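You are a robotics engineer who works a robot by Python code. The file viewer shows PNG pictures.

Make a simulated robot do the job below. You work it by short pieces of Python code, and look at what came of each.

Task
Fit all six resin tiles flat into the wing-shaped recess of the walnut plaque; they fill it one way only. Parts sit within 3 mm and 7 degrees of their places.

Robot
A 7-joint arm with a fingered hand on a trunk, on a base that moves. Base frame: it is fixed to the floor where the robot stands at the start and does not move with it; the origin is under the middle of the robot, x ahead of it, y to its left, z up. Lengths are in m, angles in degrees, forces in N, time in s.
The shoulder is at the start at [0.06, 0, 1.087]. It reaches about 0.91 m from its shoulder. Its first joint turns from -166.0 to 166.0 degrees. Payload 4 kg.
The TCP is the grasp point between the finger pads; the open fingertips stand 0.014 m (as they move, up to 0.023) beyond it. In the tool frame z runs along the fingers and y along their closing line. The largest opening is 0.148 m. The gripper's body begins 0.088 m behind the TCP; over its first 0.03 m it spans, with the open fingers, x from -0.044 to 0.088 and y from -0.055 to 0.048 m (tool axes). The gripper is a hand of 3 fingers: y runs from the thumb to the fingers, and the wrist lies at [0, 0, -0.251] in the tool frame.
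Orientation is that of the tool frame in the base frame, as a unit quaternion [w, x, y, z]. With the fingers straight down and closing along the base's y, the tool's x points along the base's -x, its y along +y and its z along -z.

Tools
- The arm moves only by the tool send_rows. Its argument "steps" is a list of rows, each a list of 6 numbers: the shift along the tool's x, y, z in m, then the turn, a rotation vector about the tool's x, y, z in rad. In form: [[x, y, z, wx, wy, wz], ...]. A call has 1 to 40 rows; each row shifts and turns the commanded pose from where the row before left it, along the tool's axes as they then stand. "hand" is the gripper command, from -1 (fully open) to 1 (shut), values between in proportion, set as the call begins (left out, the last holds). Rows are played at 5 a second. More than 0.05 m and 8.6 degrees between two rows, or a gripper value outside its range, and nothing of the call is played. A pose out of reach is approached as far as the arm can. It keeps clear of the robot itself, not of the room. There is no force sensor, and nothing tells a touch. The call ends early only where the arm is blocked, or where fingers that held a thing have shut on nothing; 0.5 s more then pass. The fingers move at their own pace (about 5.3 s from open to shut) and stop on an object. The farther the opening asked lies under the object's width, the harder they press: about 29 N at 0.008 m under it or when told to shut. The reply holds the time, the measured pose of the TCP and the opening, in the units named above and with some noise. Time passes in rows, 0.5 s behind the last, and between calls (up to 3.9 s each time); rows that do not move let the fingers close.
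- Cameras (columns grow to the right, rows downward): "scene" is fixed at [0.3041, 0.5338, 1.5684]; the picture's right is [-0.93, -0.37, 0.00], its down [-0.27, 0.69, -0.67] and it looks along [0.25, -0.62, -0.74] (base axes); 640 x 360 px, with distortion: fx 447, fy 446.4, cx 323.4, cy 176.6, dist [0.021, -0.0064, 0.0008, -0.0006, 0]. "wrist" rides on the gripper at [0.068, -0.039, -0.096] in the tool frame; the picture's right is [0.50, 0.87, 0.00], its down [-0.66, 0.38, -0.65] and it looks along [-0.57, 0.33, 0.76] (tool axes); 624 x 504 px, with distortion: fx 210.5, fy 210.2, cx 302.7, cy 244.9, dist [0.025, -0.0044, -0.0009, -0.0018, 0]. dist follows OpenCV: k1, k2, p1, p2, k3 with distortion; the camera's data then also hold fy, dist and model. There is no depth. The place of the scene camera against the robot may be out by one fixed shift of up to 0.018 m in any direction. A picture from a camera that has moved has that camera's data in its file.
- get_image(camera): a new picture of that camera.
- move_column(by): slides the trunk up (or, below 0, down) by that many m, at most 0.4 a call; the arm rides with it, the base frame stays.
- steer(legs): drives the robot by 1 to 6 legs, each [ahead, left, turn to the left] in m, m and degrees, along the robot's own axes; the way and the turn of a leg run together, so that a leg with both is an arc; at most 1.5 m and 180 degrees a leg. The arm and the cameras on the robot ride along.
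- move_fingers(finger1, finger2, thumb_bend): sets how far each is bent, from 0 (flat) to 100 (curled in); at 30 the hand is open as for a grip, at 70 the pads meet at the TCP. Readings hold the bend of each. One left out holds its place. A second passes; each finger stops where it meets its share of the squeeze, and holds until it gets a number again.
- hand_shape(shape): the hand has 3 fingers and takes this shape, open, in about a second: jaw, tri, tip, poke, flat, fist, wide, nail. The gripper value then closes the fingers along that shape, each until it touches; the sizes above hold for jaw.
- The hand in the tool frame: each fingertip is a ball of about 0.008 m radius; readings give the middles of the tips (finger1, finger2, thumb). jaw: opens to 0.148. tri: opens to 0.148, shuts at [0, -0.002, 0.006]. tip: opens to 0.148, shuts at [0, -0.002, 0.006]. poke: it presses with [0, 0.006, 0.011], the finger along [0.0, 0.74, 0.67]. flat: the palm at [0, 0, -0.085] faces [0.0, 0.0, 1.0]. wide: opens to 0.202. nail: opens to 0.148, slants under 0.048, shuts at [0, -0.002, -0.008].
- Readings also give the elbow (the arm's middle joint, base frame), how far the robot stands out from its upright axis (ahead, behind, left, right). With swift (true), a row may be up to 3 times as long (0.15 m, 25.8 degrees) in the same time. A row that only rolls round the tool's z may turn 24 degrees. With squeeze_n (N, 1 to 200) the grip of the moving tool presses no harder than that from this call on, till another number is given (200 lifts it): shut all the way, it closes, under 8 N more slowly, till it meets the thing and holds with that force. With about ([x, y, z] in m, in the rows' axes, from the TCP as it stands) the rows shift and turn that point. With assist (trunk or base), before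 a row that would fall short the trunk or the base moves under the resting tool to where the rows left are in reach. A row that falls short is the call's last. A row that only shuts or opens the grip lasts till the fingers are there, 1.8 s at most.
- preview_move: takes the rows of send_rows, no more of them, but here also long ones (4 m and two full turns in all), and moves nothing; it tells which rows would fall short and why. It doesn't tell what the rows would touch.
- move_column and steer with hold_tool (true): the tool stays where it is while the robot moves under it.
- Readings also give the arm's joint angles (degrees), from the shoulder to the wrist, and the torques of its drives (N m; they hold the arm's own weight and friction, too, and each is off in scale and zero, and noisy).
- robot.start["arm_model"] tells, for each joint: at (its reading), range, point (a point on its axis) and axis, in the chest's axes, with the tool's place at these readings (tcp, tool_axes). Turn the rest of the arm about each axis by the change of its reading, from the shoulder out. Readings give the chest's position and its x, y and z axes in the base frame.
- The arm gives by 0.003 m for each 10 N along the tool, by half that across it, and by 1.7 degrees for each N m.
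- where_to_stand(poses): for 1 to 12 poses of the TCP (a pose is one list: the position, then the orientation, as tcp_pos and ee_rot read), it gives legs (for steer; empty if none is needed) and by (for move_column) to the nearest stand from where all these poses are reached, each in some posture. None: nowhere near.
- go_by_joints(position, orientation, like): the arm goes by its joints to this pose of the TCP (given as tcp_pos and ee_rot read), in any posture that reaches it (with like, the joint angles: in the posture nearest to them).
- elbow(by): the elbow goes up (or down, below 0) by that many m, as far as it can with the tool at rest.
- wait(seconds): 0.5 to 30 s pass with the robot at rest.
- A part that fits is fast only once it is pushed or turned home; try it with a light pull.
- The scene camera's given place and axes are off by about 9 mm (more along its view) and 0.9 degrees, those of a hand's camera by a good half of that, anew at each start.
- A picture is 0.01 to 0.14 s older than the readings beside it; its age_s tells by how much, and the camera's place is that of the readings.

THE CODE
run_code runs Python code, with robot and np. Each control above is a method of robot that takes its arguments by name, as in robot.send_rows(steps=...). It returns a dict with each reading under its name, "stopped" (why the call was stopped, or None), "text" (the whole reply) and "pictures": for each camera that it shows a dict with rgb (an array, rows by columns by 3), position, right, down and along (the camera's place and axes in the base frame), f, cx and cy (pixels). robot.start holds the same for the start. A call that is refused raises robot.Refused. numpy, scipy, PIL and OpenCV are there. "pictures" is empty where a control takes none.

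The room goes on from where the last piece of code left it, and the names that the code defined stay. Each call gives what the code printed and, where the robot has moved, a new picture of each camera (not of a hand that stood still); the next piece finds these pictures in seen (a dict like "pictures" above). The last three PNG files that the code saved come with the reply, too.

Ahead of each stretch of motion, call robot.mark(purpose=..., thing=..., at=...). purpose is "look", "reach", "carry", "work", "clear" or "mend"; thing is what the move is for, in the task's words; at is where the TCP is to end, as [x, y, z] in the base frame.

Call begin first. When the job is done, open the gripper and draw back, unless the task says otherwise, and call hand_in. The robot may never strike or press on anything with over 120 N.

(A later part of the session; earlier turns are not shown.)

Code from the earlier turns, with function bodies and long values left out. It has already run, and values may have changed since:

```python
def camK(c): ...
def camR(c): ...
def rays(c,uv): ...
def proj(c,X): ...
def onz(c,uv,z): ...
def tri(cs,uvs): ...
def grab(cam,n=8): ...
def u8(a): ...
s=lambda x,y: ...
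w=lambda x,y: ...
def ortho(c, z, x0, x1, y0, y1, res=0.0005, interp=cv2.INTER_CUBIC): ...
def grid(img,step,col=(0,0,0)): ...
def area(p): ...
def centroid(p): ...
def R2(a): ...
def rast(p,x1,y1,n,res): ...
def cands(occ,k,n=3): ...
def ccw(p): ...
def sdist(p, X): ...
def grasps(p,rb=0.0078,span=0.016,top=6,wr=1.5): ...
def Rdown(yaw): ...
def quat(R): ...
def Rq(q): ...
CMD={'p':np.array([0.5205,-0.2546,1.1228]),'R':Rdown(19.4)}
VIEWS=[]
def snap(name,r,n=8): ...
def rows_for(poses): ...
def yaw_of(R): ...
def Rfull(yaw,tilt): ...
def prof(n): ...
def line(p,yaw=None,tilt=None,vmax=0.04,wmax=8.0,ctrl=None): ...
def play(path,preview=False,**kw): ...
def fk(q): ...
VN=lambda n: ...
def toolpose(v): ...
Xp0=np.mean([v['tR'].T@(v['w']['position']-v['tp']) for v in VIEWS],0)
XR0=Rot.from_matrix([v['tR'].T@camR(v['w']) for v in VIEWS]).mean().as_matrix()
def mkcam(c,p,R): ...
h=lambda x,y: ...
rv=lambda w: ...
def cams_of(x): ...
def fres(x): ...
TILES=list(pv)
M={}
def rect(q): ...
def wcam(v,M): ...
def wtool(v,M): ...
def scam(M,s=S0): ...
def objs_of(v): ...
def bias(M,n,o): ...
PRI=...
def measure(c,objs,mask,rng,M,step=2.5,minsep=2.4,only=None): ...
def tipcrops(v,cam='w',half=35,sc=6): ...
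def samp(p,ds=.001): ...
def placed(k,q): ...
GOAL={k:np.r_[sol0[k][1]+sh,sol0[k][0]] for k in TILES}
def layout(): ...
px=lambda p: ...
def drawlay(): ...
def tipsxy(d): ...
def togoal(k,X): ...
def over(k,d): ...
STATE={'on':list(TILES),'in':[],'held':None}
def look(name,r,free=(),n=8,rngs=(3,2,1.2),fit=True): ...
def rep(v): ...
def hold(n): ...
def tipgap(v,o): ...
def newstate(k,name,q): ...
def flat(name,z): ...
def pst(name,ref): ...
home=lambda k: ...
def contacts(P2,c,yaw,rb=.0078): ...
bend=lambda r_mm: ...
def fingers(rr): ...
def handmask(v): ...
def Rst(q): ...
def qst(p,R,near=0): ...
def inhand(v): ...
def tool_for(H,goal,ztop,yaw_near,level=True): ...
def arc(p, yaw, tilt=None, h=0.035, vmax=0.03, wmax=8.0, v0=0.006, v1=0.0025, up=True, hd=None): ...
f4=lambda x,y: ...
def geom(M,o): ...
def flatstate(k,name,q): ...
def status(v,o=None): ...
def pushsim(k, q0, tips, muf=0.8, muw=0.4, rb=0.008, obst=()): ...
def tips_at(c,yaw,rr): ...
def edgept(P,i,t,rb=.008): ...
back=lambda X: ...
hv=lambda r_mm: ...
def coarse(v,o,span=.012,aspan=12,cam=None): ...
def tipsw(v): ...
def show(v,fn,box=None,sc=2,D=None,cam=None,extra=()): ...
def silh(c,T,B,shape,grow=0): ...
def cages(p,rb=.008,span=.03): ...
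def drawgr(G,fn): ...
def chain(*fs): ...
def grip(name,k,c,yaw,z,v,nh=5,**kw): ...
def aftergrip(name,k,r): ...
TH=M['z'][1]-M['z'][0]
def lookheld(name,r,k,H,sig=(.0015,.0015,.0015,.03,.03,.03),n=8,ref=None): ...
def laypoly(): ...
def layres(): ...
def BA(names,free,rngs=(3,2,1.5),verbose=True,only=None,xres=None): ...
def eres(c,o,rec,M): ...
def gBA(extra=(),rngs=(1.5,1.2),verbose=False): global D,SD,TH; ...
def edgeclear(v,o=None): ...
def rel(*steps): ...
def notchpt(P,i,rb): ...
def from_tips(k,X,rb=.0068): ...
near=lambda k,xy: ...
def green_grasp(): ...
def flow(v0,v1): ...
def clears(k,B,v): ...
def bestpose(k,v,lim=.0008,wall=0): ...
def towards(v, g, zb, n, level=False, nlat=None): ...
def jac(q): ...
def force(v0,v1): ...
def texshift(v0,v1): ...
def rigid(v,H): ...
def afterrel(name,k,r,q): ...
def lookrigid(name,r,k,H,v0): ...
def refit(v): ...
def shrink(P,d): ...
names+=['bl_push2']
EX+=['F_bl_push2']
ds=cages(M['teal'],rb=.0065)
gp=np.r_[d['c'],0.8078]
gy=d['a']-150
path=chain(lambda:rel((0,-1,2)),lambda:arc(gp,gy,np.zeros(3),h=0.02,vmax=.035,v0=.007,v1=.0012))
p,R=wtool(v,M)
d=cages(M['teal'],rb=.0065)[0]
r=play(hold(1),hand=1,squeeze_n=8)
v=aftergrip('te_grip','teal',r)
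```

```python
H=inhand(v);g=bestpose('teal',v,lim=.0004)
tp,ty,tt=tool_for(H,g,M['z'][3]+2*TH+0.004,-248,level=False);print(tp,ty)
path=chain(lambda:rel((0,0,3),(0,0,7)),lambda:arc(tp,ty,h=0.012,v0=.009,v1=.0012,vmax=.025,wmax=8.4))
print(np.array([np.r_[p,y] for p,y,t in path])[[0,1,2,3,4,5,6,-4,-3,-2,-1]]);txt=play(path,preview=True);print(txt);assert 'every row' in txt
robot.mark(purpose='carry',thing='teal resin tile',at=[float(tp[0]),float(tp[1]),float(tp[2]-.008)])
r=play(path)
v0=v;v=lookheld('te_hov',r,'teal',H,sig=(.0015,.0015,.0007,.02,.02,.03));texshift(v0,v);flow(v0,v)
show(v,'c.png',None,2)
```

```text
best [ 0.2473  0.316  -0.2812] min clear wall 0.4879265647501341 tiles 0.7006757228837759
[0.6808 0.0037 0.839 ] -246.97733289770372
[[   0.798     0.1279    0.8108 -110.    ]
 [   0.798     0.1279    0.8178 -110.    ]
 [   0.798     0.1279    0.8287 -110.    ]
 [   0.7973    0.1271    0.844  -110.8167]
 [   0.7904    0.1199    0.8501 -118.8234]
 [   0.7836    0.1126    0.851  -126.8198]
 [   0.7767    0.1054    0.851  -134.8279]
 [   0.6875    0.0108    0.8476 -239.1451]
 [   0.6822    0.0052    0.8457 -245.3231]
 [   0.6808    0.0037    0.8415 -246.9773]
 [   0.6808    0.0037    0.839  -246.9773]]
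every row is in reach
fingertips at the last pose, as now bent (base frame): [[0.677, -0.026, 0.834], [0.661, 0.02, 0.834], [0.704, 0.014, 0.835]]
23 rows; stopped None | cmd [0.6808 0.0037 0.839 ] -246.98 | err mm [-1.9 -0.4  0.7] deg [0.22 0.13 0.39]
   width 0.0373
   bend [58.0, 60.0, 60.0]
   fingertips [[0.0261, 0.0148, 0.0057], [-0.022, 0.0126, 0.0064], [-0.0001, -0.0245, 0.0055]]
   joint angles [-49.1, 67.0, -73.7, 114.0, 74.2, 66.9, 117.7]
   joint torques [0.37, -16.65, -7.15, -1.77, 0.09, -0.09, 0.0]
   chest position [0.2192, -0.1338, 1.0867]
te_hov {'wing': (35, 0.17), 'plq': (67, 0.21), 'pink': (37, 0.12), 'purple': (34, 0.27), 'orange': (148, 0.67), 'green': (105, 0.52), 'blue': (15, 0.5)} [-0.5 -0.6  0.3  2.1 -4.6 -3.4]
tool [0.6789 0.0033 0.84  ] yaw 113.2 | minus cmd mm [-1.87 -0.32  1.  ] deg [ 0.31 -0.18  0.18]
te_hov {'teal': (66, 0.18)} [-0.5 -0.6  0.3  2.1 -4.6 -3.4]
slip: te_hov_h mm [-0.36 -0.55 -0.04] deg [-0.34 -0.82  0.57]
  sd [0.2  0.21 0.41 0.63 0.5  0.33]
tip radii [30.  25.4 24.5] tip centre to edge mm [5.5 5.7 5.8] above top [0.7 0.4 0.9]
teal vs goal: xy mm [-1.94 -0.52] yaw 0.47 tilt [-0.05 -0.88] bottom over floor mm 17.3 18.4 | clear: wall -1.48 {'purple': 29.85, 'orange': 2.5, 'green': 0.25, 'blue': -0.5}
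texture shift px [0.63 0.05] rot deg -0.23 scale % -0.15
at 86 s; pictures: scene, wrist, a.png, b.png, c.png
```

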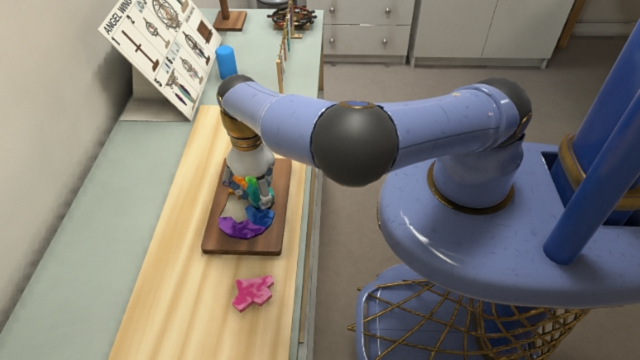

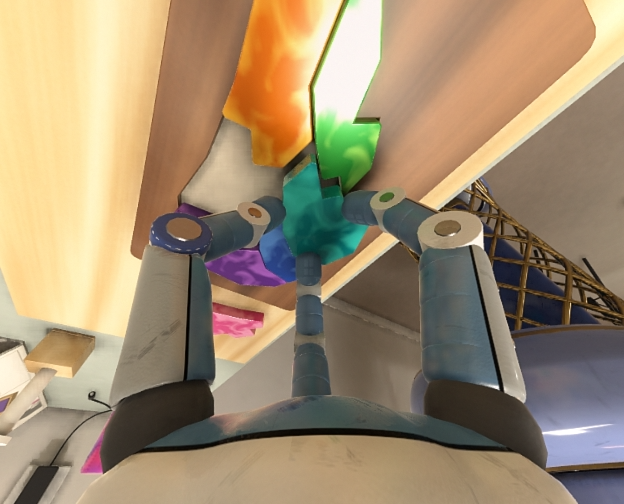

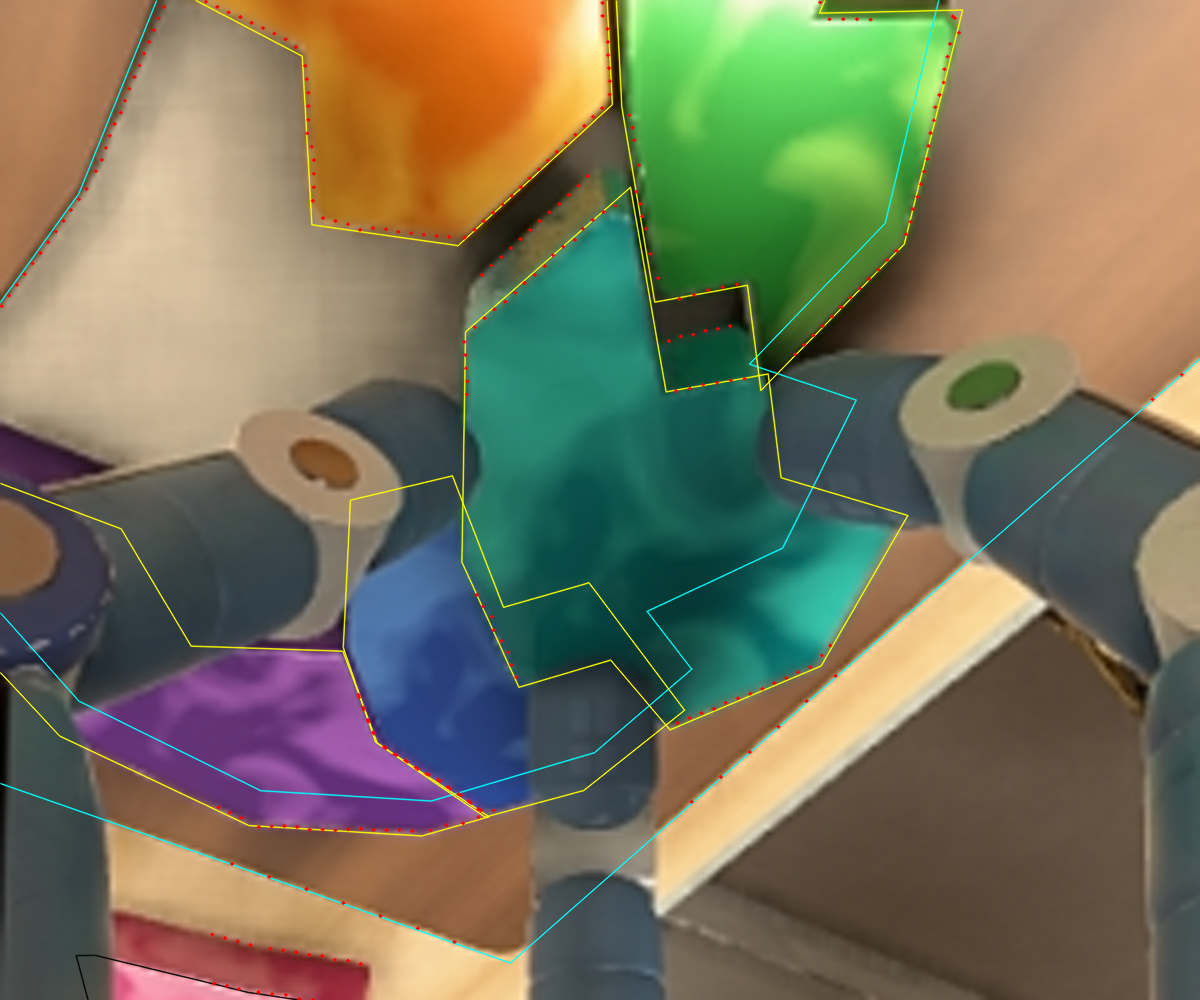

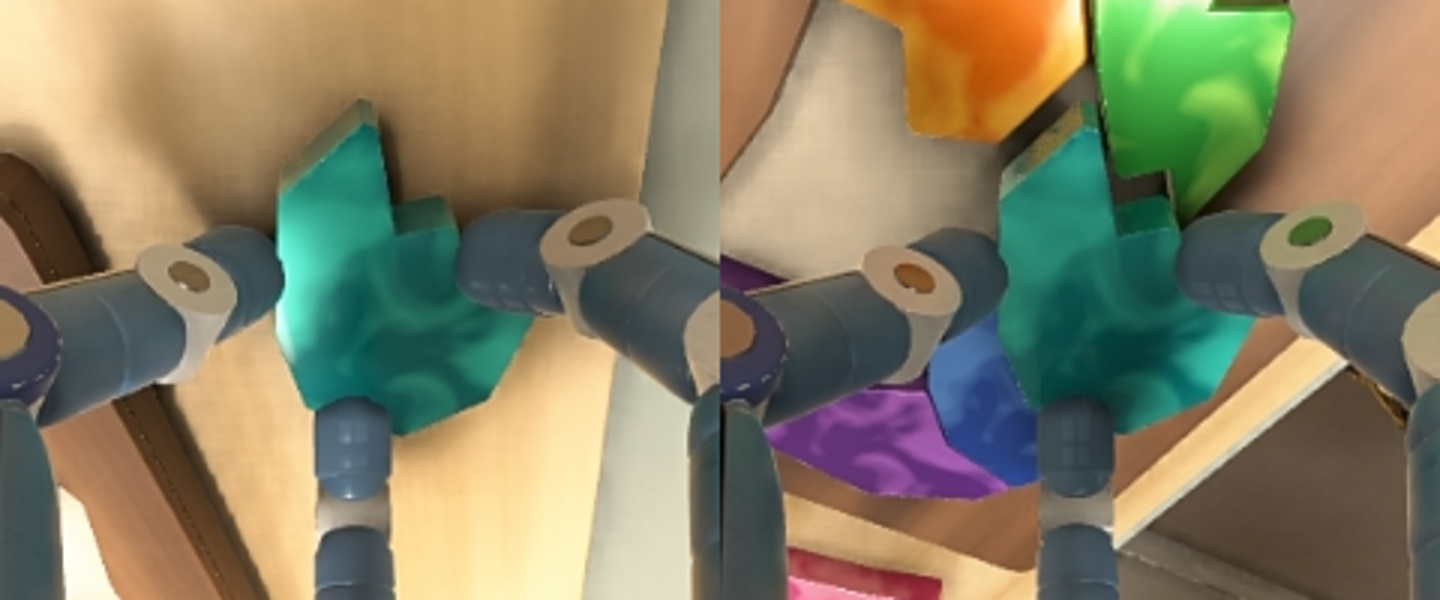

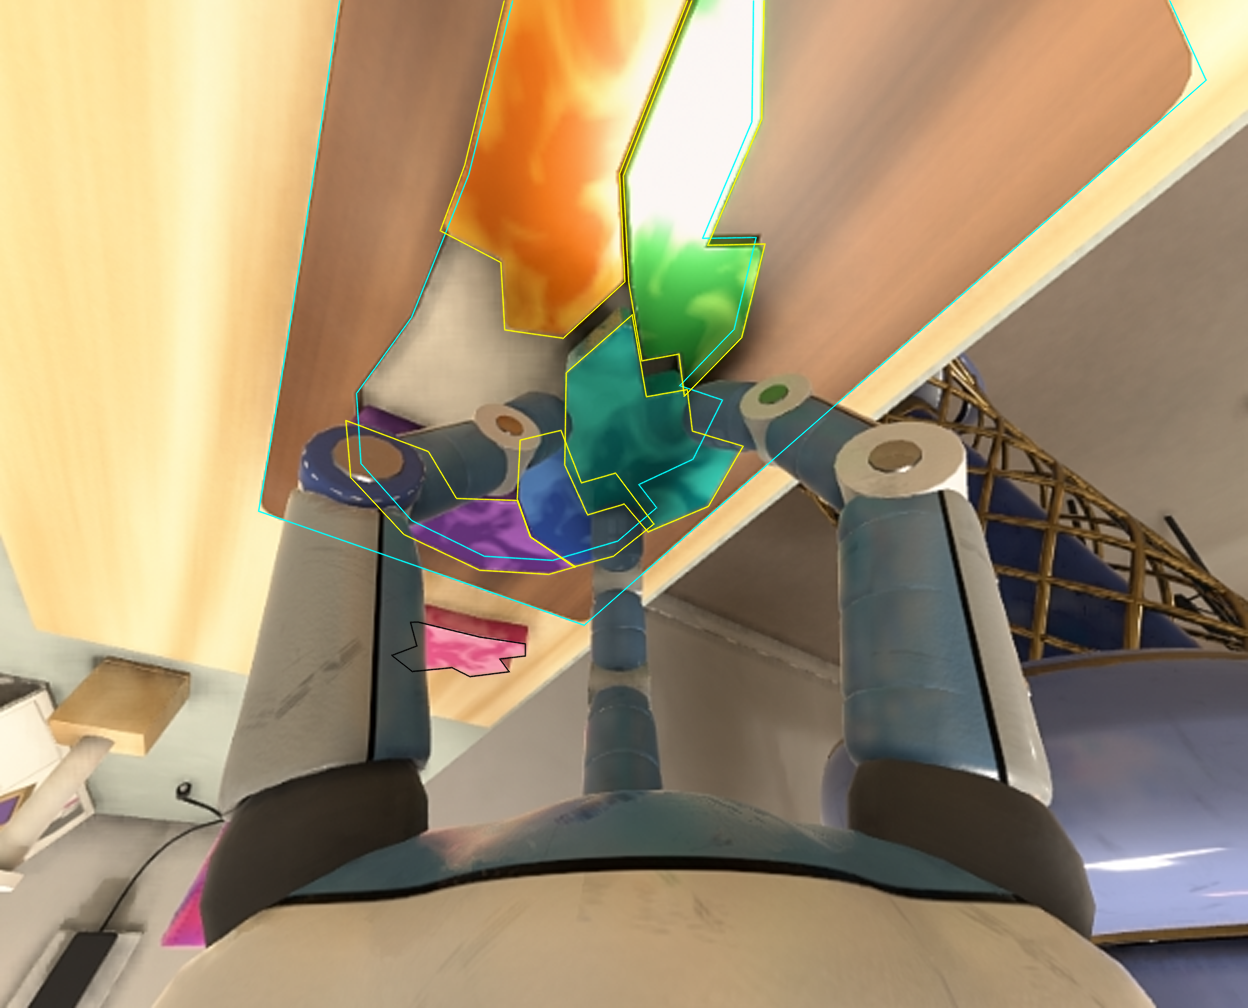

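```python
def wcam(v,M):
    d=M['v'+v['name']];R=rv(d[3:6])@v['tR'];return mkcam(v['w'],v['tp']+d[:3]+R@(Xp0+M['he'][:3]),R@rv(M['he'][3:])@XR0)
def wtool(v,M):
    d=M['v'+v['name']];return v['tp']+d[:3],rv(d[3:6])@v['tR']
def bias(M,n,o):
    b=1e3*M['bias'][(3 if n=='S' else 0)+(0 if o[0]=='wing' else 1 if o[0]=='plq' else 2)]
    return b+(1e3*M['v'+n][6+TILES.index(o[0])] if n!='S' and o[1].startswith('F_') and len(M['v'+n])>6 else 0)
def widen(n): M['v'+n]=np.r_[M['v'+n][:6],np.zeros(6)];PRI['v'+n]=(np.zeros(12),np.array([.0005]*3+[.0012]*3+[.0004]*6))
_look=look
def look(name,r,free=(),n=8,rngs=(3,2,1.2),fit=True):
    v=_look(name,r,n=n,fit=False);widen(name)
    if fit:v['D'],v['SD']=BA([name],['v'+name]+list(free),rngs);rep(v)
    return v
for n in names[1:]+['te_hov']:
    if VN(n)['in']:widen(n)
o2=flatstate('orange','F_or2',M['F_or_rel']);k0=[x['name'] for x in VIEWS].index('gr_rel')
for x in VIEWS[k0:]:x['in']=[o2 if o[0]=='orange' else o for o in x['in']]
STATE['in']=[o2 if o[0]=='orange' else o for o in STATE['in']]
names+=['te_hov'];EX+=['te_hov_h','F_or2'];gBA(EX);BA(['te_hov'],['vte_hov','te_hov_h'],(1.2,));rep(v);status(v);edgeclear(v)
for o in v['in']:status(v,o)
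g=bestpose('teal',v,lim=.0004)
```

```text
z [787.74 800.56 807.35 802.7 ]; he [-1.43 -1.09  0.31  1.95  1.91  5.91]; plq [700.5    1.93 343.02  79.87 130.01]; gap [0.43 0.74]; bev [0.65 0.12 0.39 0.2 ]; pbev [ 0.61  0.49  0.59  0.    0.82  0.44  0.4  -0.  ]; bias [ 0.1   0.04 -0.12  0.07 -0.04 -0.14]; layres 0.82
te_hov {'wing': (35, 0.08), 'plq': (67, 0.08), 'pink': (37, 0.12), 'purple': (34, 0.33), 'orange': (142, 0.27), 'green': (92, 0.35), 'blue': (14, 0.53), 'teal': (66, 0.16)} [-0.2 -0.4  0.2  0.8 -1.5 -2.5 -0.1  0.   0.   0.1 -0.3 -0.2]
tool [0.6792 0.0035 0.84  ] yaw 113.26 | minus cmd mm [-1.58 -0.13  0.92] deg [0.23 0.   0.24]
teal vs goal: xy mm [-1.63 -0.52] yaw 0.46 tilt [-0.08 -0.74] bottom over floor mm 17.5 18.4 | clear: wall -1.18 {'purple': 29.89, 'orange': 2.44, 'green': 0.53, 'blue': -0.12}
  edges (other, outward azimuth, clearance at ends): [('green', -114, 0.7, 0.7), ('green', -26, 2.0, 1.9), ('green', -115, 0.6, 0.5), ('orange', 5, 2.4, 2.6), ('blue', 69, 2.2, 2.9), ('blue', 165, -0.2, 0.2), ('blue', 86, 2.7, 3.2), ('wing', 176, -1.1, -1.0), ('wing', -141, -1.2, -1.0), ('wing', -56, 0.6, 0.7)]
purple vs goal: xy mm [0.02 0.72] yaw 0.03 tilt [] bottom over floor mm 0.0 0.0 | clear: wall -0.25 {'orange': 54.81, 'green': 73.53, 'blue': -0.51}
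orange vs goal: xy mm [ 0.5 -0.4] yaw -0.01 tilt [] bottom over floor mm 0.0 0.0 | clear: wall -0.04 {'purple': 55.19, 'green': 0.76, 'blue': 31.88}
green vs goal: xy mm [ 0.08 -0.6 ] yaw 0.67 tilt [] bottom over floor mm 0.0 0.0 | clear: wall -0.26 {'purple': 73.56, 'orange': 0.76, 'blue': 36.6}
blue vs goal: xy mm [0.06 1.4 ] yaw -1.43 tilt [] bottom over floor mm 0.0 0.0 | clear: wall 0.13 {'purple': -0.5, 'orange': 32.25, 'green': 36.59}
best [ 0.2624  0.3092 -0.2785] min clear wall 0.5699553480783187 tiles 0.7526170826135948
at 86 s; pictures: none, as the robot has not moved
```

```python
H=inhand(v)
r=play(towards(v,g,.0094,8,nlat=3))
v=lookrigid('te_low',r,'teal',H,v);refit(v)
```

```text
move mm [ 1.7944  0.8218 -8.4966] deg -0.7403699635747786
8 rows; stopped None | cmd [0.6826 0.0045 0.8305] -247.72 | err mm [-0.1  0.3  2.1] deg [0.13 0.19 0.05]
   width 0.0379
   bend [58.0, 60.0, 60.0]
   fingertips [[0.0261, 0.0148, 0.0057], [-0.022, 0.0126, 0.0064], [-0.0004, -0.0247, 0.0059]]
   joint angles [-48.3, 67.8, -72.7, 113.3, 74.9, 66.4, 118.7]
   joint torques [0.33, -17.06, -7.17, -1.55, 0.06, -0.06, 0.0]
   chest position [0.2191, -0.1337, 1.0868]
te_low {'wing': (31, 0.07), 'plq': (71, 0.08), 'pink': (40, 0.16), 'purple': (49, 0.25), 'orange': (141, 0.25), 'green': (126, 0.43), 'blue': (21, 0.54)} [-0.7 -0.3 -0.1  2.3 -2.  -1.1 -0.   0.   0.   0.2 -0.3 -0.2]
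tool [0.682  0.0042 0.8322] yaw 112.26 | minus cmd mm [-0.55 -0.33  1.66] deg [ 0.21  0.02 -0.02]
teal vs goal: xy mm [1.1  0.14] yaw -0.54 tilt [-0.12 -0.71] bottom over floor mm 9.7 10.6 | clear: wall -0.02 {'purple': 28.38, 'orange': -0.08, 'green': -0.08, 'blue': 0.59}
  edges (other, outward azimuth, clearance at ends): [('green', -115, 2.3, 2.0), ('green', -27, 0.1, -0.1), ('green', -116, 2.0, 1.6), ('orange', 4, 0.1, -0.1), ('blue', 68, 0.6, 0.9), ('blue', 164, 2.7, 2.9), ('blue', 85, 1.5, 1.7), ('wing', 175, 1.8, 1.5), ('wing', -142, 1.6, 1.4), ('wing', -57, 0.1, -0.0)]
texture shift px [0.   0.01] rot deg -0.61 scale % 0.27
force on hand N [ 0.3  0.1 -0.4]
tips over neighbour top [10.9 10.3 10.8]
te_low {'teal': (47, 0.21)} [-0.7 -0.3 -0.1  2.3 -2.  -1.1 -0.   0.   0.   0.2 -0.3 -0.2]
te_low_h mm [0.02 0.08 0.07] deg [0.03 0.1  0.26]
teal vs goal: xy mm [1.12 0.23] yaw -0.28 tilt [-0.09 -0.6 ] bottom over floor mm 9.9 10.6 | clear: wall -0.0 {'purple': 28.35, 'orange': -0.11, 'green': -0.06, 'blue': 0.5}
  edges (other, outward azimuth, clearance at ends): [('green', -114, 2.4, 2.2), ('green', -27, 0.1, -0.1), ('green', -115, 2.1, 1.9), ('orange', 4, 0.0, -0.1), ('blue', 69, 0.5, 0.9), ('blue', 165, 2.5, 2.8), ('blue', 85, 1.5, 1.8), ('wing', 175, 1.7, 1.6), ('wing', -142, 1.6, 1.5), ('wing', -57, 0.1, -0.0)]
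at 88 s; pictures: scene, wrist, a.png
```

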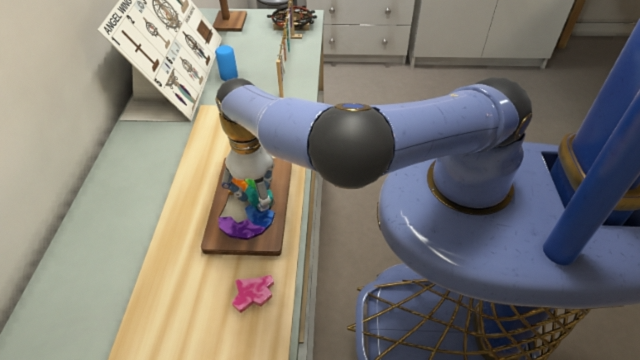

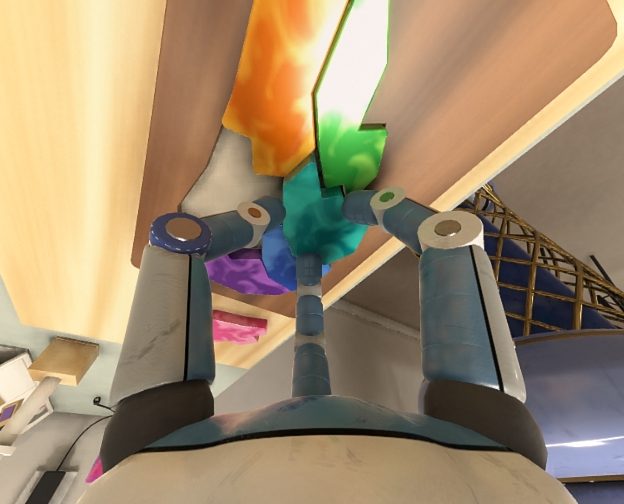

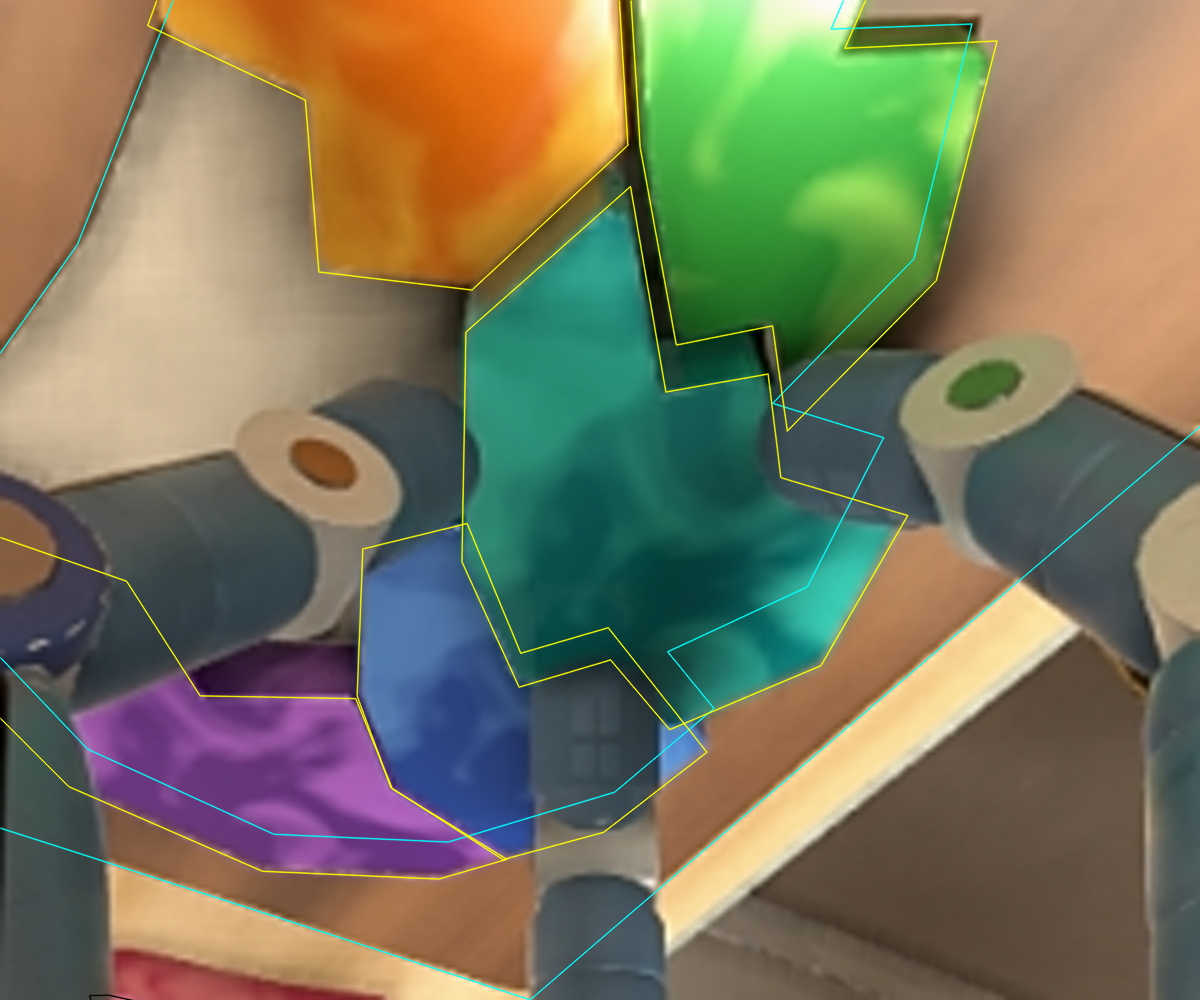

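```python
r=play(rel((-.45,.05,-.25),(-.4,.05,-.2)))
v=lookrigid('te_low2',r,'teal',inhand(v),v);refit(v)
```

```text
2 rows; stopped None | cmd [0.6817 0.0046 0.8301] -247.72 | err mm [-0.2 -0.4  1.3] deg [0.16 0.03 0.05]
   width 0.038
   bend [58.0, 61.0, 60.0]
   fingertips [[0.0261, 0.0148, 0.0057], [-0.022, 0.0126, 0.0064], [-0.0004, -0.0247, 0.0059]]
   joint angles [-48.4, 67.7, -72.6, 113.6, 75.0, 66.3, 118.5]
   joint torques [-0.23, -16.58, -6.38, -1.13, -0.17, 0.04, 0.03]
   chest position [0.219, -0.1338, 1.0868]
te_low2 {'wing': (32, 0.07), 'plq': (71, 0.1), 'pink': (39, 0.15), 'purple': (47, 0.16), 'orange': (142, 0.27), 'green': (107, 0.32), 'blue': (19, 0.58)} [-0.5 -0.4  0.5  1.5 -2.1 -1.  -0.1  0.   0.   0.2 -0.3 -0.2]
tool [0.681  0.0038 0.8319] yaw 112.28 | minus cmd mm [-0.71 -0.78  1.82] deg [ 0.24 -0.    0.  ]
teal vs goal: xy mm [ 0.11 -0.13] yaw -0.26 tilt [-0.06 -0.63] bottom over floor mm 9.6 10.3 | clear: wall 0.25 {'purple': 28.9, 'orange': 0.92, 'green': 0.67, 'blue': 1.19}
  edges (other, outward azimuth, clearance at ends): [('green', -114, 1.7, 1.5), ('green', -27, 0.8, 0.6), ('green', -115, 1.4, 1.2), ('orange', 4, 1.0, 0.9), ('blue', 69, 1.2, 1.6), ('blue', 165, 1.7, 1.9), ('blue', 85, 2.0, 2.2), ('wing', 175, 0.7, 0.6), ('wing', -142, 0.6, 0.5), ('wing', -57, 0.3, 0.2)]
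texture shift px [-0.31 -0.1 ] rot deg -0.01 scale % 0.19
force on hand N [0.9 0.2 1.8]
tips over neighbour top [10.6 10.1 10.5]
te_low2 {'teal': (48, 0.27)} [-0.5 -0.4  0.5  1.5 -2.1 -1.  -0.1  0.   0.   0.2 -0.3 -0.2]
te_low2_h mm [0.16 0.09 0.09] deg [0.07 0.15 0.16]
teal vs goal: xy mm [ 0.27 -0.04] yaw -0.09 tilt [ 0.02 -0.48] bottom over floor mm 9.7 10.3 | clear: wall 0.24 {'purple': 28.81, 'orange': 0.77, 'green': 0.58, 'blue': 1.04}
  edges (other, outward azimuth, clearance at ends): [('green', -114, 1.9, 1.7), ('green', -27, 0.7, 0.6), ('green', -115, 1.6, 1.4), ('orange', 4, 0.8, 0.8), ('blue', 69, 1.0, 1.5), ('blue', 165, 1.7, 2.0), ('blue', 85, 1.9, 2.2), ('wing', 175, 0.8, 0.7), ('wing', -142, 0.7, 0.7), ('wing', -57, 0.3, 0.2)]
at 88 s; pictures: scene, wrist, a.png
```

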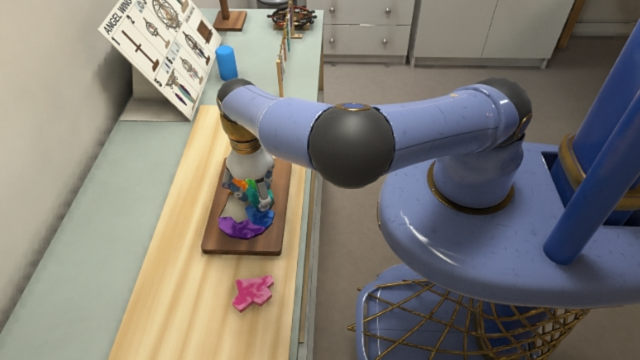

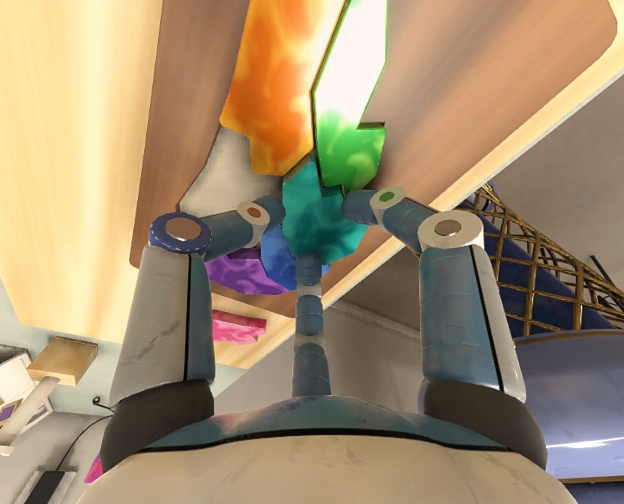

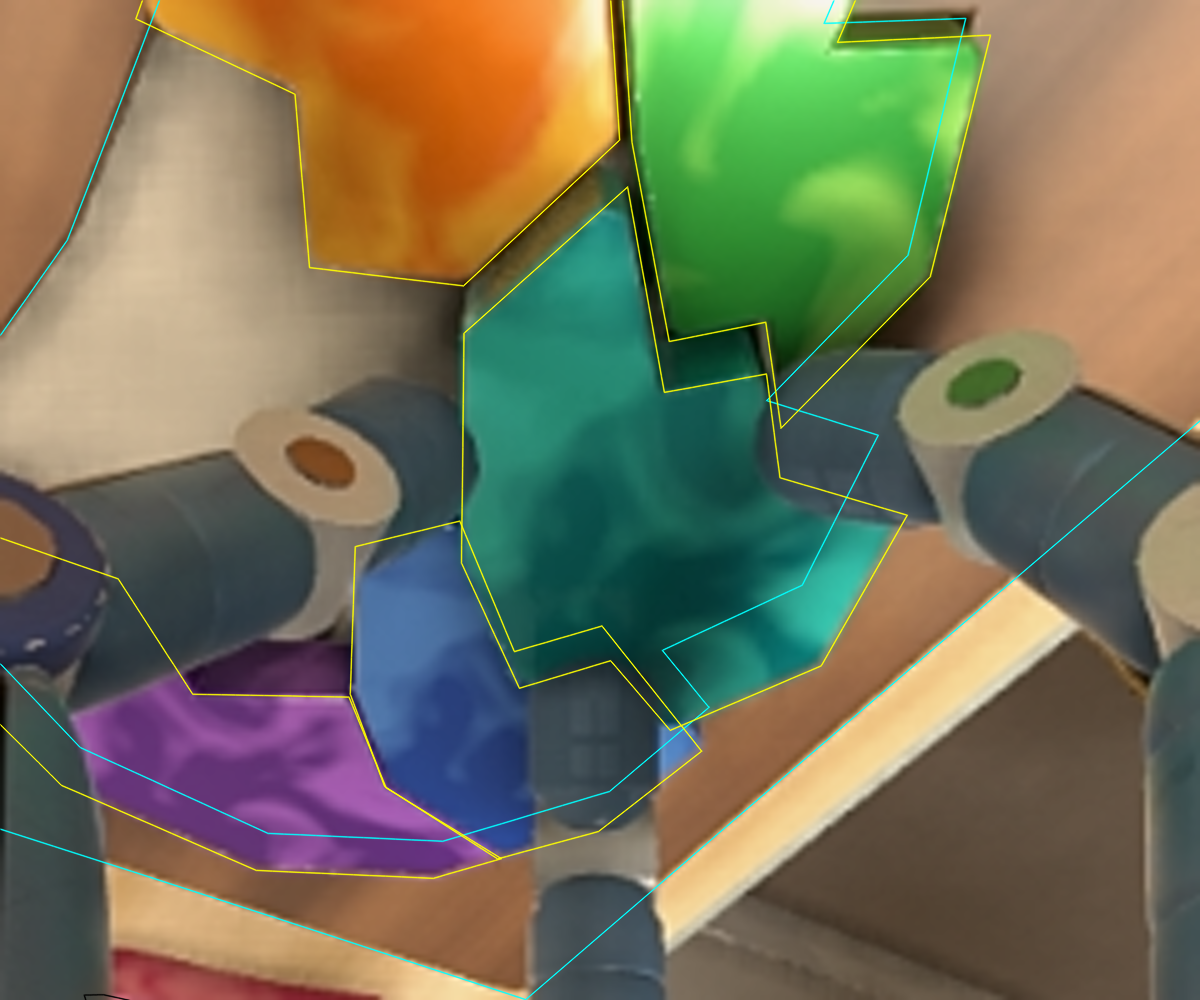

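```python
robot.mark(purpose='clear',thing='teal resin tile',at=[float(a) for a in CMD['p']])
r=fingers(np.array([30,25.3,24.7])+9)
v0=v;v=afterrel('te_rel','teal',r,M['te_low2_h']);force(VN('te_low'),v)
def renew(v,tag):
    STATE['in']=v['in']=[flatstate(k,'F_'+k[:2]+'_'+tag,M[s_]) for k,s_ in v['in']];fr=[o[1] for o in v['in']]
    for f in fr:PRI[f][1][:]=[.0005,.0005,.015]
    BA([v['name']],['v'+v['name']]+fr,(2,1.5,1.2))
    for o in v['in']:status(v,o)
    return fr
fr=renew(v,'a');bestpose('pink',v);show(v,'a.png',(190,120,430,320),5)
```

```text
fingers None asked [39.  34.3 33.7] radii [42.7 34.  33.3] z [6.  5.3 6.3] bend [51.0, 56.0, 56.0] clock 89.7
te_rel {'wing': (32, 0.22), 'plq': (72, 0.14), 'pink': (52, 0.12), 'purple': (57, 0.23), 'orange': (160, 0.28), 'green': (111, 0.27), 'blue': (58, 0.44)} [-0.7 -0.6  0.3  2.  -3.3 -1.6 -0.   0.   0.   0.1 -0.2 -0.2]
tool [0.6807 0.0035 0.8315] yaw 112.25 | minus cmd mm [-1.01 -1.12  1.44] deg [ 0.25 -0.02 -0.03]
te_rel {'teal': (103, 0.28)} [-0.7 -0.6  0.3  2.  -3.3 -1.6 -0.   0.   0.   0.1 -0.2 -0.2]
teal vs goal: xy mm [1.34 0.5 ] yaw -1.98 tilt [] bottom over floor mm 0.0 0.0 | clear: wall 0.62 {'purple': 27.66, 'orange': -0.06, 'green': 0.23, 'blue': 0.03}
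  edges (other, outward azimuth, clearance at ends): [('green', -116, 2.6, 2.0), ('green', -28, 0.6, 0.2), ('green', -117, 1.8, 1.1), ('orange', 2, 0.7, -0.1), ('blue', 67, 0.2, 0.0), ('blue', 163, 3.2, 3.1), ('blue', 83, 0.7, 0.6), ('wing', 173, 2.2, 1.4), ('wing', -144, 2.3, 1.4), ('wing', -58, 1.1, 0.6)]
tip radii [42.7 34.  33.3] tip centre to edge mm [16.4  9.1 12.4] above top [ 9.8 10.8  9.8]
te_rel {'teal': (105, 0.33)} [-0.7 -0.6  0.3  2.  -3.3 -1.6 -0.   0.   0.   0.1 -0.2 -0.2]
free fit: teal vs goal: xy mm [1.5  0.43] yaw -2.14 tilt [0.62 1.11] bottom over floor mm -1.2 0.5 | clear: wall 0.77 {'purple': 27.58, 'orange': 0.05, 'green': 0.37, 'blue': -0.04}
force on hand N [ 0.7 -0.6  1.3]
te_rel {'wing': (33, 0.1), 'plq': (70, 0.08), 'pink': (52, 0.14), 'purple': (57, 0.21), 'orange': (148, 0.28), 'green': (108, 0.23), 'blue': (60, 0.26), 'teal': (103, 0.27)} [-0.5 -0.3  0.3  0.1 -0.4 -0.5 -0.1  0.  -0.   0.1 -0.3 -0.2]
purple vs goal: xy mm [-0.12  0.7 ] yaw 0.44 tilt [] bottom over floor mm 0.0 0.0 | clear: wall -0.38 {'orange': 54.78, 'green': 73.32, 'blue': -0.56, 'teal': 27.49}
orange vs goal: xy mm [ 0.71 -0.16] yaw -0.13 tilt [] bottom over floor mm 0.0 0.0 | clear: wall -0.36 {'purple': 55.15, 'green': 0.66, 'blue': 32.13, 'teal': 0.09}
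green vs goal: xy mm [ 0.2  -0.39] yaw 0.89 tilt [] bottom over floor mm 0.0 0.0 | clear: wall -0.23 {'purple': 73.34, 'orange': 0.67, 'blue': 37.01, 'teal': 0.2}
blue vs goal: xy mm [-0.1   1.42] yaw -0.48 tilt [] bottom over floor mm 0.0 0.0 | clear: wall 0.01 {'purple': -0.56, 'orange': 32.52, 'green': 36.98, 'teal': 0.09}
teal vs goal: xy mm [1.45 0.7 ] yaw -1.87 tilt [] bottom over floor mm 0.0 0.0 | clear: wall 0.7 {'purple': 27.4, 'orange': 0.11, 'green': 0.16, 'blue': 0.12}
best [0.056  0.8885 0.0758] min clear wall -0.1054747128970336 tiles -0.2397556826009375
at 90 s; pictures: scene, wrist, a.png
```

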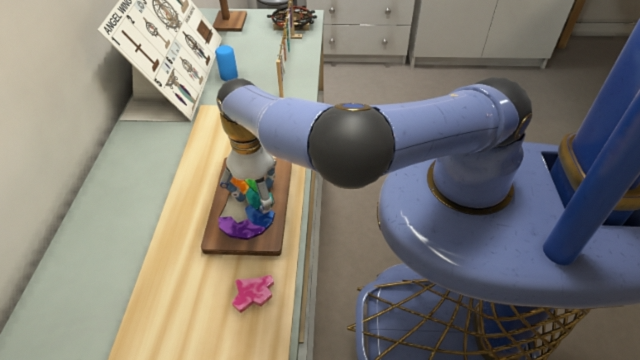

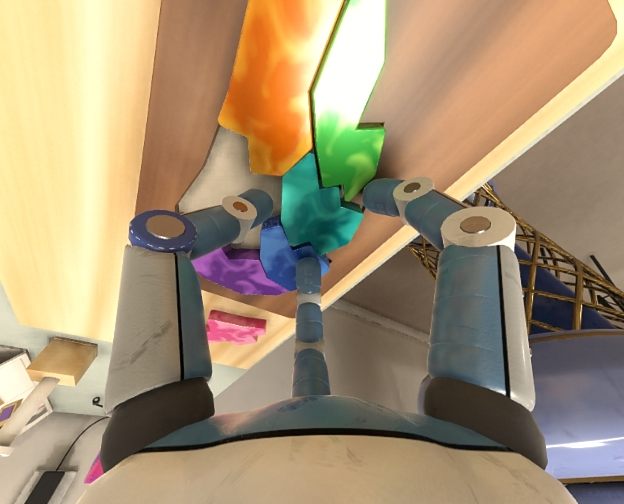

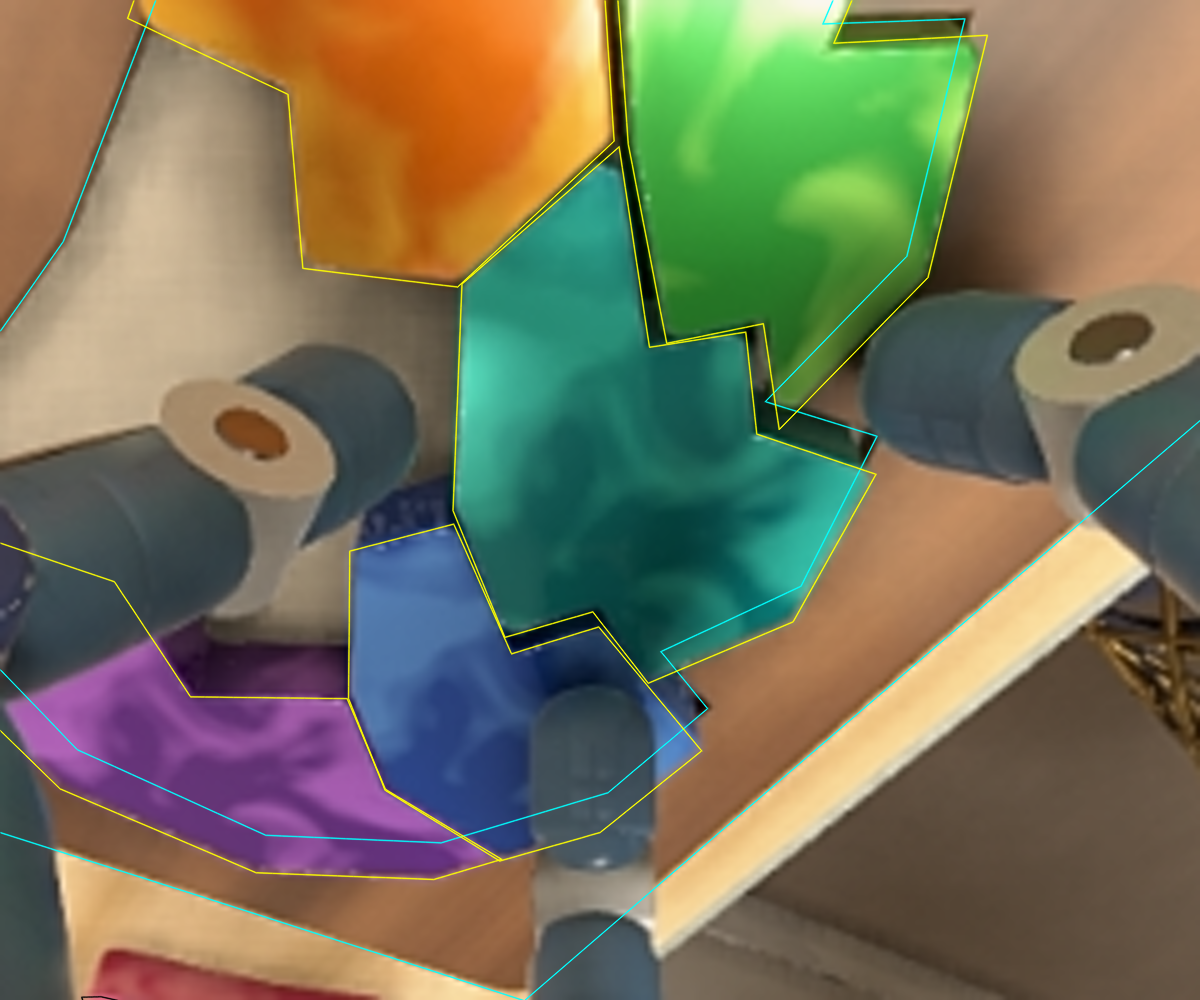

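```python
ST=dict(v['in']);PP={k:placed(k,M[s_]) for k,s_ in ST.items()};print(tipsw(v))
it_=near('teal',(640,487));ib=near('blue',(466,573));print(PP['teal'][it_],PP['teal'][(it_+1)%11],PP['blue'][ib],PP['blue'][ib+1])
def simpush(k,i,t,az,L,poses,muf=.8):
    A0=edgept(placed(k,poses[k]),i,t,.0072);u=np.array([np.cos(np.radians(az)),np.sin(np.radians(az))]);ob=[shrink(placed(j,q),.00027) for j,q in poses.items() if j!=k]
    save=M[k].copy();M[k][:]=shrink(save,.00033)
    try:q,w_=pushsim(k,poses[k],np.linspace(A0-.001*u,A0+L*u,50)[:,None],muf,rb=.00753,obst=ob)
    finally:M[k][:]=save
    print(k,t,az,L,((q-GOAL[k])*[1e3,1e3,57.3]).round(2),round(w_[-1]*1e3,2));return {**poses,k:q}
def room(poses):
    sv={k:M[s_].copy() for k,s_ in ST.items()}
    for k,s_ in ST.items():M[s_][:]=poses[k]
    bestpose('pink',v)
    for k,s_ in ST.items():M[s_][:]=sv[k]
P0s={k:M[s_].copy() for k,s_ in ST.items()}
for az,L in[(-150,.0016),(-150,.003),(-170,.003)]:
    P1=simpush('teal',it_,.68,az,L,P0s);room(P1)
    for L2 in(.0008,.002):room(simpush('blue',ib,.35,-135,L2,P1))
```

```text
[[ 0.6759 -0.0388  0.8254]
 [ 0.6544  0.025   0.8263]
 [ 0.7116  0.0164  0.8252]]
[ 0.7137 -0.0028] [0.6918 0.0183] [0.6954 0.0335] [0.676  0.0537]
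teal 0.68 -150 0.0016 [ 0.18 -0.09 -1.73] 0.11
best [-0.2067  0.4878 -0.2135] min clear wall 0.24218961907899972 tiles 0.2078817322338432
blue 0.35 -135 0.0008 [-0.51  1.17 -1.  ] 0.13
best [-0.2876  0.4461  0.1004] min clear wall 0.4353923463248513 tiles 0.4025008710933741
blue 0.35 -135 0.002 [-0.67  0.74 -1.72] 0.67
best [-0.3487  0.4144  0.279 ] min clear wall 0.45141785131364714 tiles 0.44447104271149857
teal 0.68 -150 0.003 [-0.51 -0.46 -1.33] 0.73
best [-0.2068  0.4874 -0.2138] min clear wall 0.24241856150584706 tiles 0.20771048150516494
blue 0.35 -135 0.0008 [-0.51  1.17 -1.  ] 0.13
best [-0.2887  0.4426  0.1011] min clear wall 0.4384595600251245 tiles 0.39883910977109754
blue 0.35 -135 0.002 [-0.67  0.74 -1.72] 0.67
best [-0.3594  0.3987  0.3018] min clear wall 0.4514476394227241 tiles 0.43479418817447607
teal 0.68 -170 0.003 [-0.75 -0.06 -0.59] 0.46
best [-0.2068  0.4874 -0.2138] min clear wall 0.2424181502366848 tiles 0.20771066900790616
blue 0.35 -135 0.0008 [-0.51  1.17 -1.  ] 0.13
best [-0.2887  0.4426  0.1011] min clear wall 0.43845479110465707 tiles 0.39884476776973005
blue 0.35 -135 0.002 [-0.67  0.74 -1.72] 0.67
best [-0.3593  0.3987  0.3018] min clear wall 0.4514482260020858 tiles 0.434813309895245
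at 90 s; pictures: none, as the robot has not moved
```

```python
tipsT=np.array(v['r']['fingertips']);tip=tipsT[2];t0_=tipsw(v)[2];c0_=CMD['p']+CMD['R']@tip+[0,0,.0004];tilt=np.radians([-10,0,0]);zz=M['z'][3]+TH+.0038
uv_=lambda a:np.array([np.cos(np.radians(a)),np.sin(np.radians(a))])
A=edgept(PP['teal'],it_,.66,.0072);Bq=edgept(PP['blue'],ib,.35,.0072);A1=np.r_[A-.004*uv_(-165),zz]
W=[(t0_+(A1-t0_)*a,tilt*b) for a,b in[(.1,.3),(.6,.75),(1,1)]]
for X in[A-.0012*uv_(-165),A+.001*uv_(-165),A+.0024*uv_(-165),A+.0026*uv_(-165),(0.7065,0.021),(0.7085,0.030),(0.7070,0.040),(0.7015,0.0475),Bq-.0035*uv_(-135),Bq-.0008*uv_(-135),Bq+.0008*uv_(-135),Bq+.0016*uv_(-135)]:W.append((np.r_[X,zz],tilt))
path=[(c0_+(X-t0_)-Rfull(CMD['yaw'],t)@tip,CMD['yaw'],t) for X,t in W];e=wtool(v,M)[0]-CMD['p']-[0,0,.0004]
print(np.array([np.r_[p,((p+e+tipsT@Rfull(y,t).T)[:,2]-M['z'][3]-TH)*1e3] for p,y,t in path]))
robot.mark(purpose='work',thing='teal and blue resin tiles',at=[float(a) for a in path[-1][0]])
r=play(path)
v=look('te_push',r,fit=False);v['in']=[(k,s_) if k not in('teal','blue') else flatstate(k,'F_tmp'+k,GOAL[k]+{'teal':[-.0004,0,-.015],'blue':[-.0006,.001,-.025]}[k]) for k,s_ in v['in']]
BA(['te_push'],['vte_push'],verbose=False);fr=renew(v,'b');rep(v);bestpose('pink',v);show(v,'a.png',None,2)
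```

```text
[[ 0.6817  0.0048  0.8316 12.2315 12.7055  9.1058]
 [ 0.6806  0.0056  0.8313 13.5301 13.6628  6.1842]
 [ 0.6797  0.0061  0.8303 13.5195 13.4621  3.847 ]
 [ 0.677   0.0054  0.8303 13.5195 13.4621  3.847 ]
 [ 0.6749  0.0048  0.8303 13.5195 13.4621  3.847 ]
 [ 0.6735  0.0044  0.8303 13.5195 13.4621  3.847 ]
 [ 0.6733  0.0044  0.8303 13.5195 13.4621  3.847 ]
 [ 0.6781  0.0097  0.8303 13.5195 13.4621  3.847 ]
 [ 0.6801  0.0187  0.8303 13.5195 13.4621  3.847 ]
 [ 0.6786  0.0287  0.8303 13.5195 13.4621  3.847 ]
 [ 0.6731  0.0362  0.8303 13.5195 13.4621  3.847 ]
 [ 0.6678  0.0368  0.8303 13.5195 13.4621  3.847 ]
 [ 0.6659  0.0349  0.8303 13.5195 13.4621  3.847 ]
 [ 0.6648  0.0338  0.8303 13.5195 13.4621  3.847 ]
 [ 0.6642  0.0332  0.8303 13.5195 13.4621  3.847 ]]
15 rows; stopped None | cmd [0.6642 0.0332 0.8303] -247.72 | err mm [0.7 1.3 1. ] deg [ 0.03 -0.23 -0.01]
   width 0.048
   bend [53.0, 55.0, 56.0]
   fingertips [[0.0339, 0.0199, 0.0063], [-0.0305, 0.018, 0.0059], [0.0, -0.0344, 0.0059]]
   joint angles [-49.8, 71.3, -72.6, 105.3, 67.4, 75.1, 129.8]
   joint torques [-0.25, -19.07, -7.5, -1.24, -0.1, 0.04, -0.02]
   chest position [0.2192, -0.1338, 1.0865]
te_push {'wing': (66, 0.16), 'plq': (79, 0.08), 'pink': (60, 0.23), 'purple': (95, 0.19), 'orange': (68, 0.15), 'green': (86, 0.15), 'blue': (58, 0.15), 'teal': (162, 0.14)} [-0.2 -0.2 -0.3  0.  -0.7  0.6 -0.1  0.   0.   0.3 -0.3 -0.3]
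purple vs goal: xy mm [-0.05  0.61] yaw -0.14 tilt [] bottom over floor mm 0.0 0.0 | clear: wall -0.2 {'orange': 54.41, 'green': 73.39, 'blue': -0.63, 'teal': 28.49}
orange vs goal: xy mm [ 0.7 -0.1] yaw 0.05 tilt [] bottom over floor mm 0.0 0.0 | clear: wall -0.29 {'purple': 54.79, 'green': 1.38, 'blue': 32.24, 'teal': 1.01}
green vs goal: xy mm [-0.11 -0.6 ] yaw 0.47 tilt [] bottom over floor mm 0.0 0.0 | clear: wall -0.32 {'purple': 73.43, 'orange': 1.39, 'blue': 37.28, 'teal': 0.5}
blue vs goal: xy mm [-0.04  1.81] yaw -0.8 tilt [] bottom over floor mm 0.0 0.0 | clear: wall -0.04 {'purple': -0.63, 'orange': 32.64, 'green': 37.25, 'teal': 1.62}
teal vs goal: xy mm [ 0.42 -0.05] yaw -1.37 tilt [] bottom over floor mm 0.0 0.0 | clear: wall 0.46 {'purple': 28.38, 'orange': 1.03, 'green': 0.52, 'blue': 1.62}
tool [0.6646 0.0343 0.8305] yaw 112.24 | minus cmd mm [0.36 1.08 0.14] deg [ 0.04 -0.27 -0.03]
best [-0.2028  0.4918 -0.4574] min clear wall 0.14793731954980693 tiles 0.10603956239602347
at 93 s; pictures: scene, wrist, a.png
```

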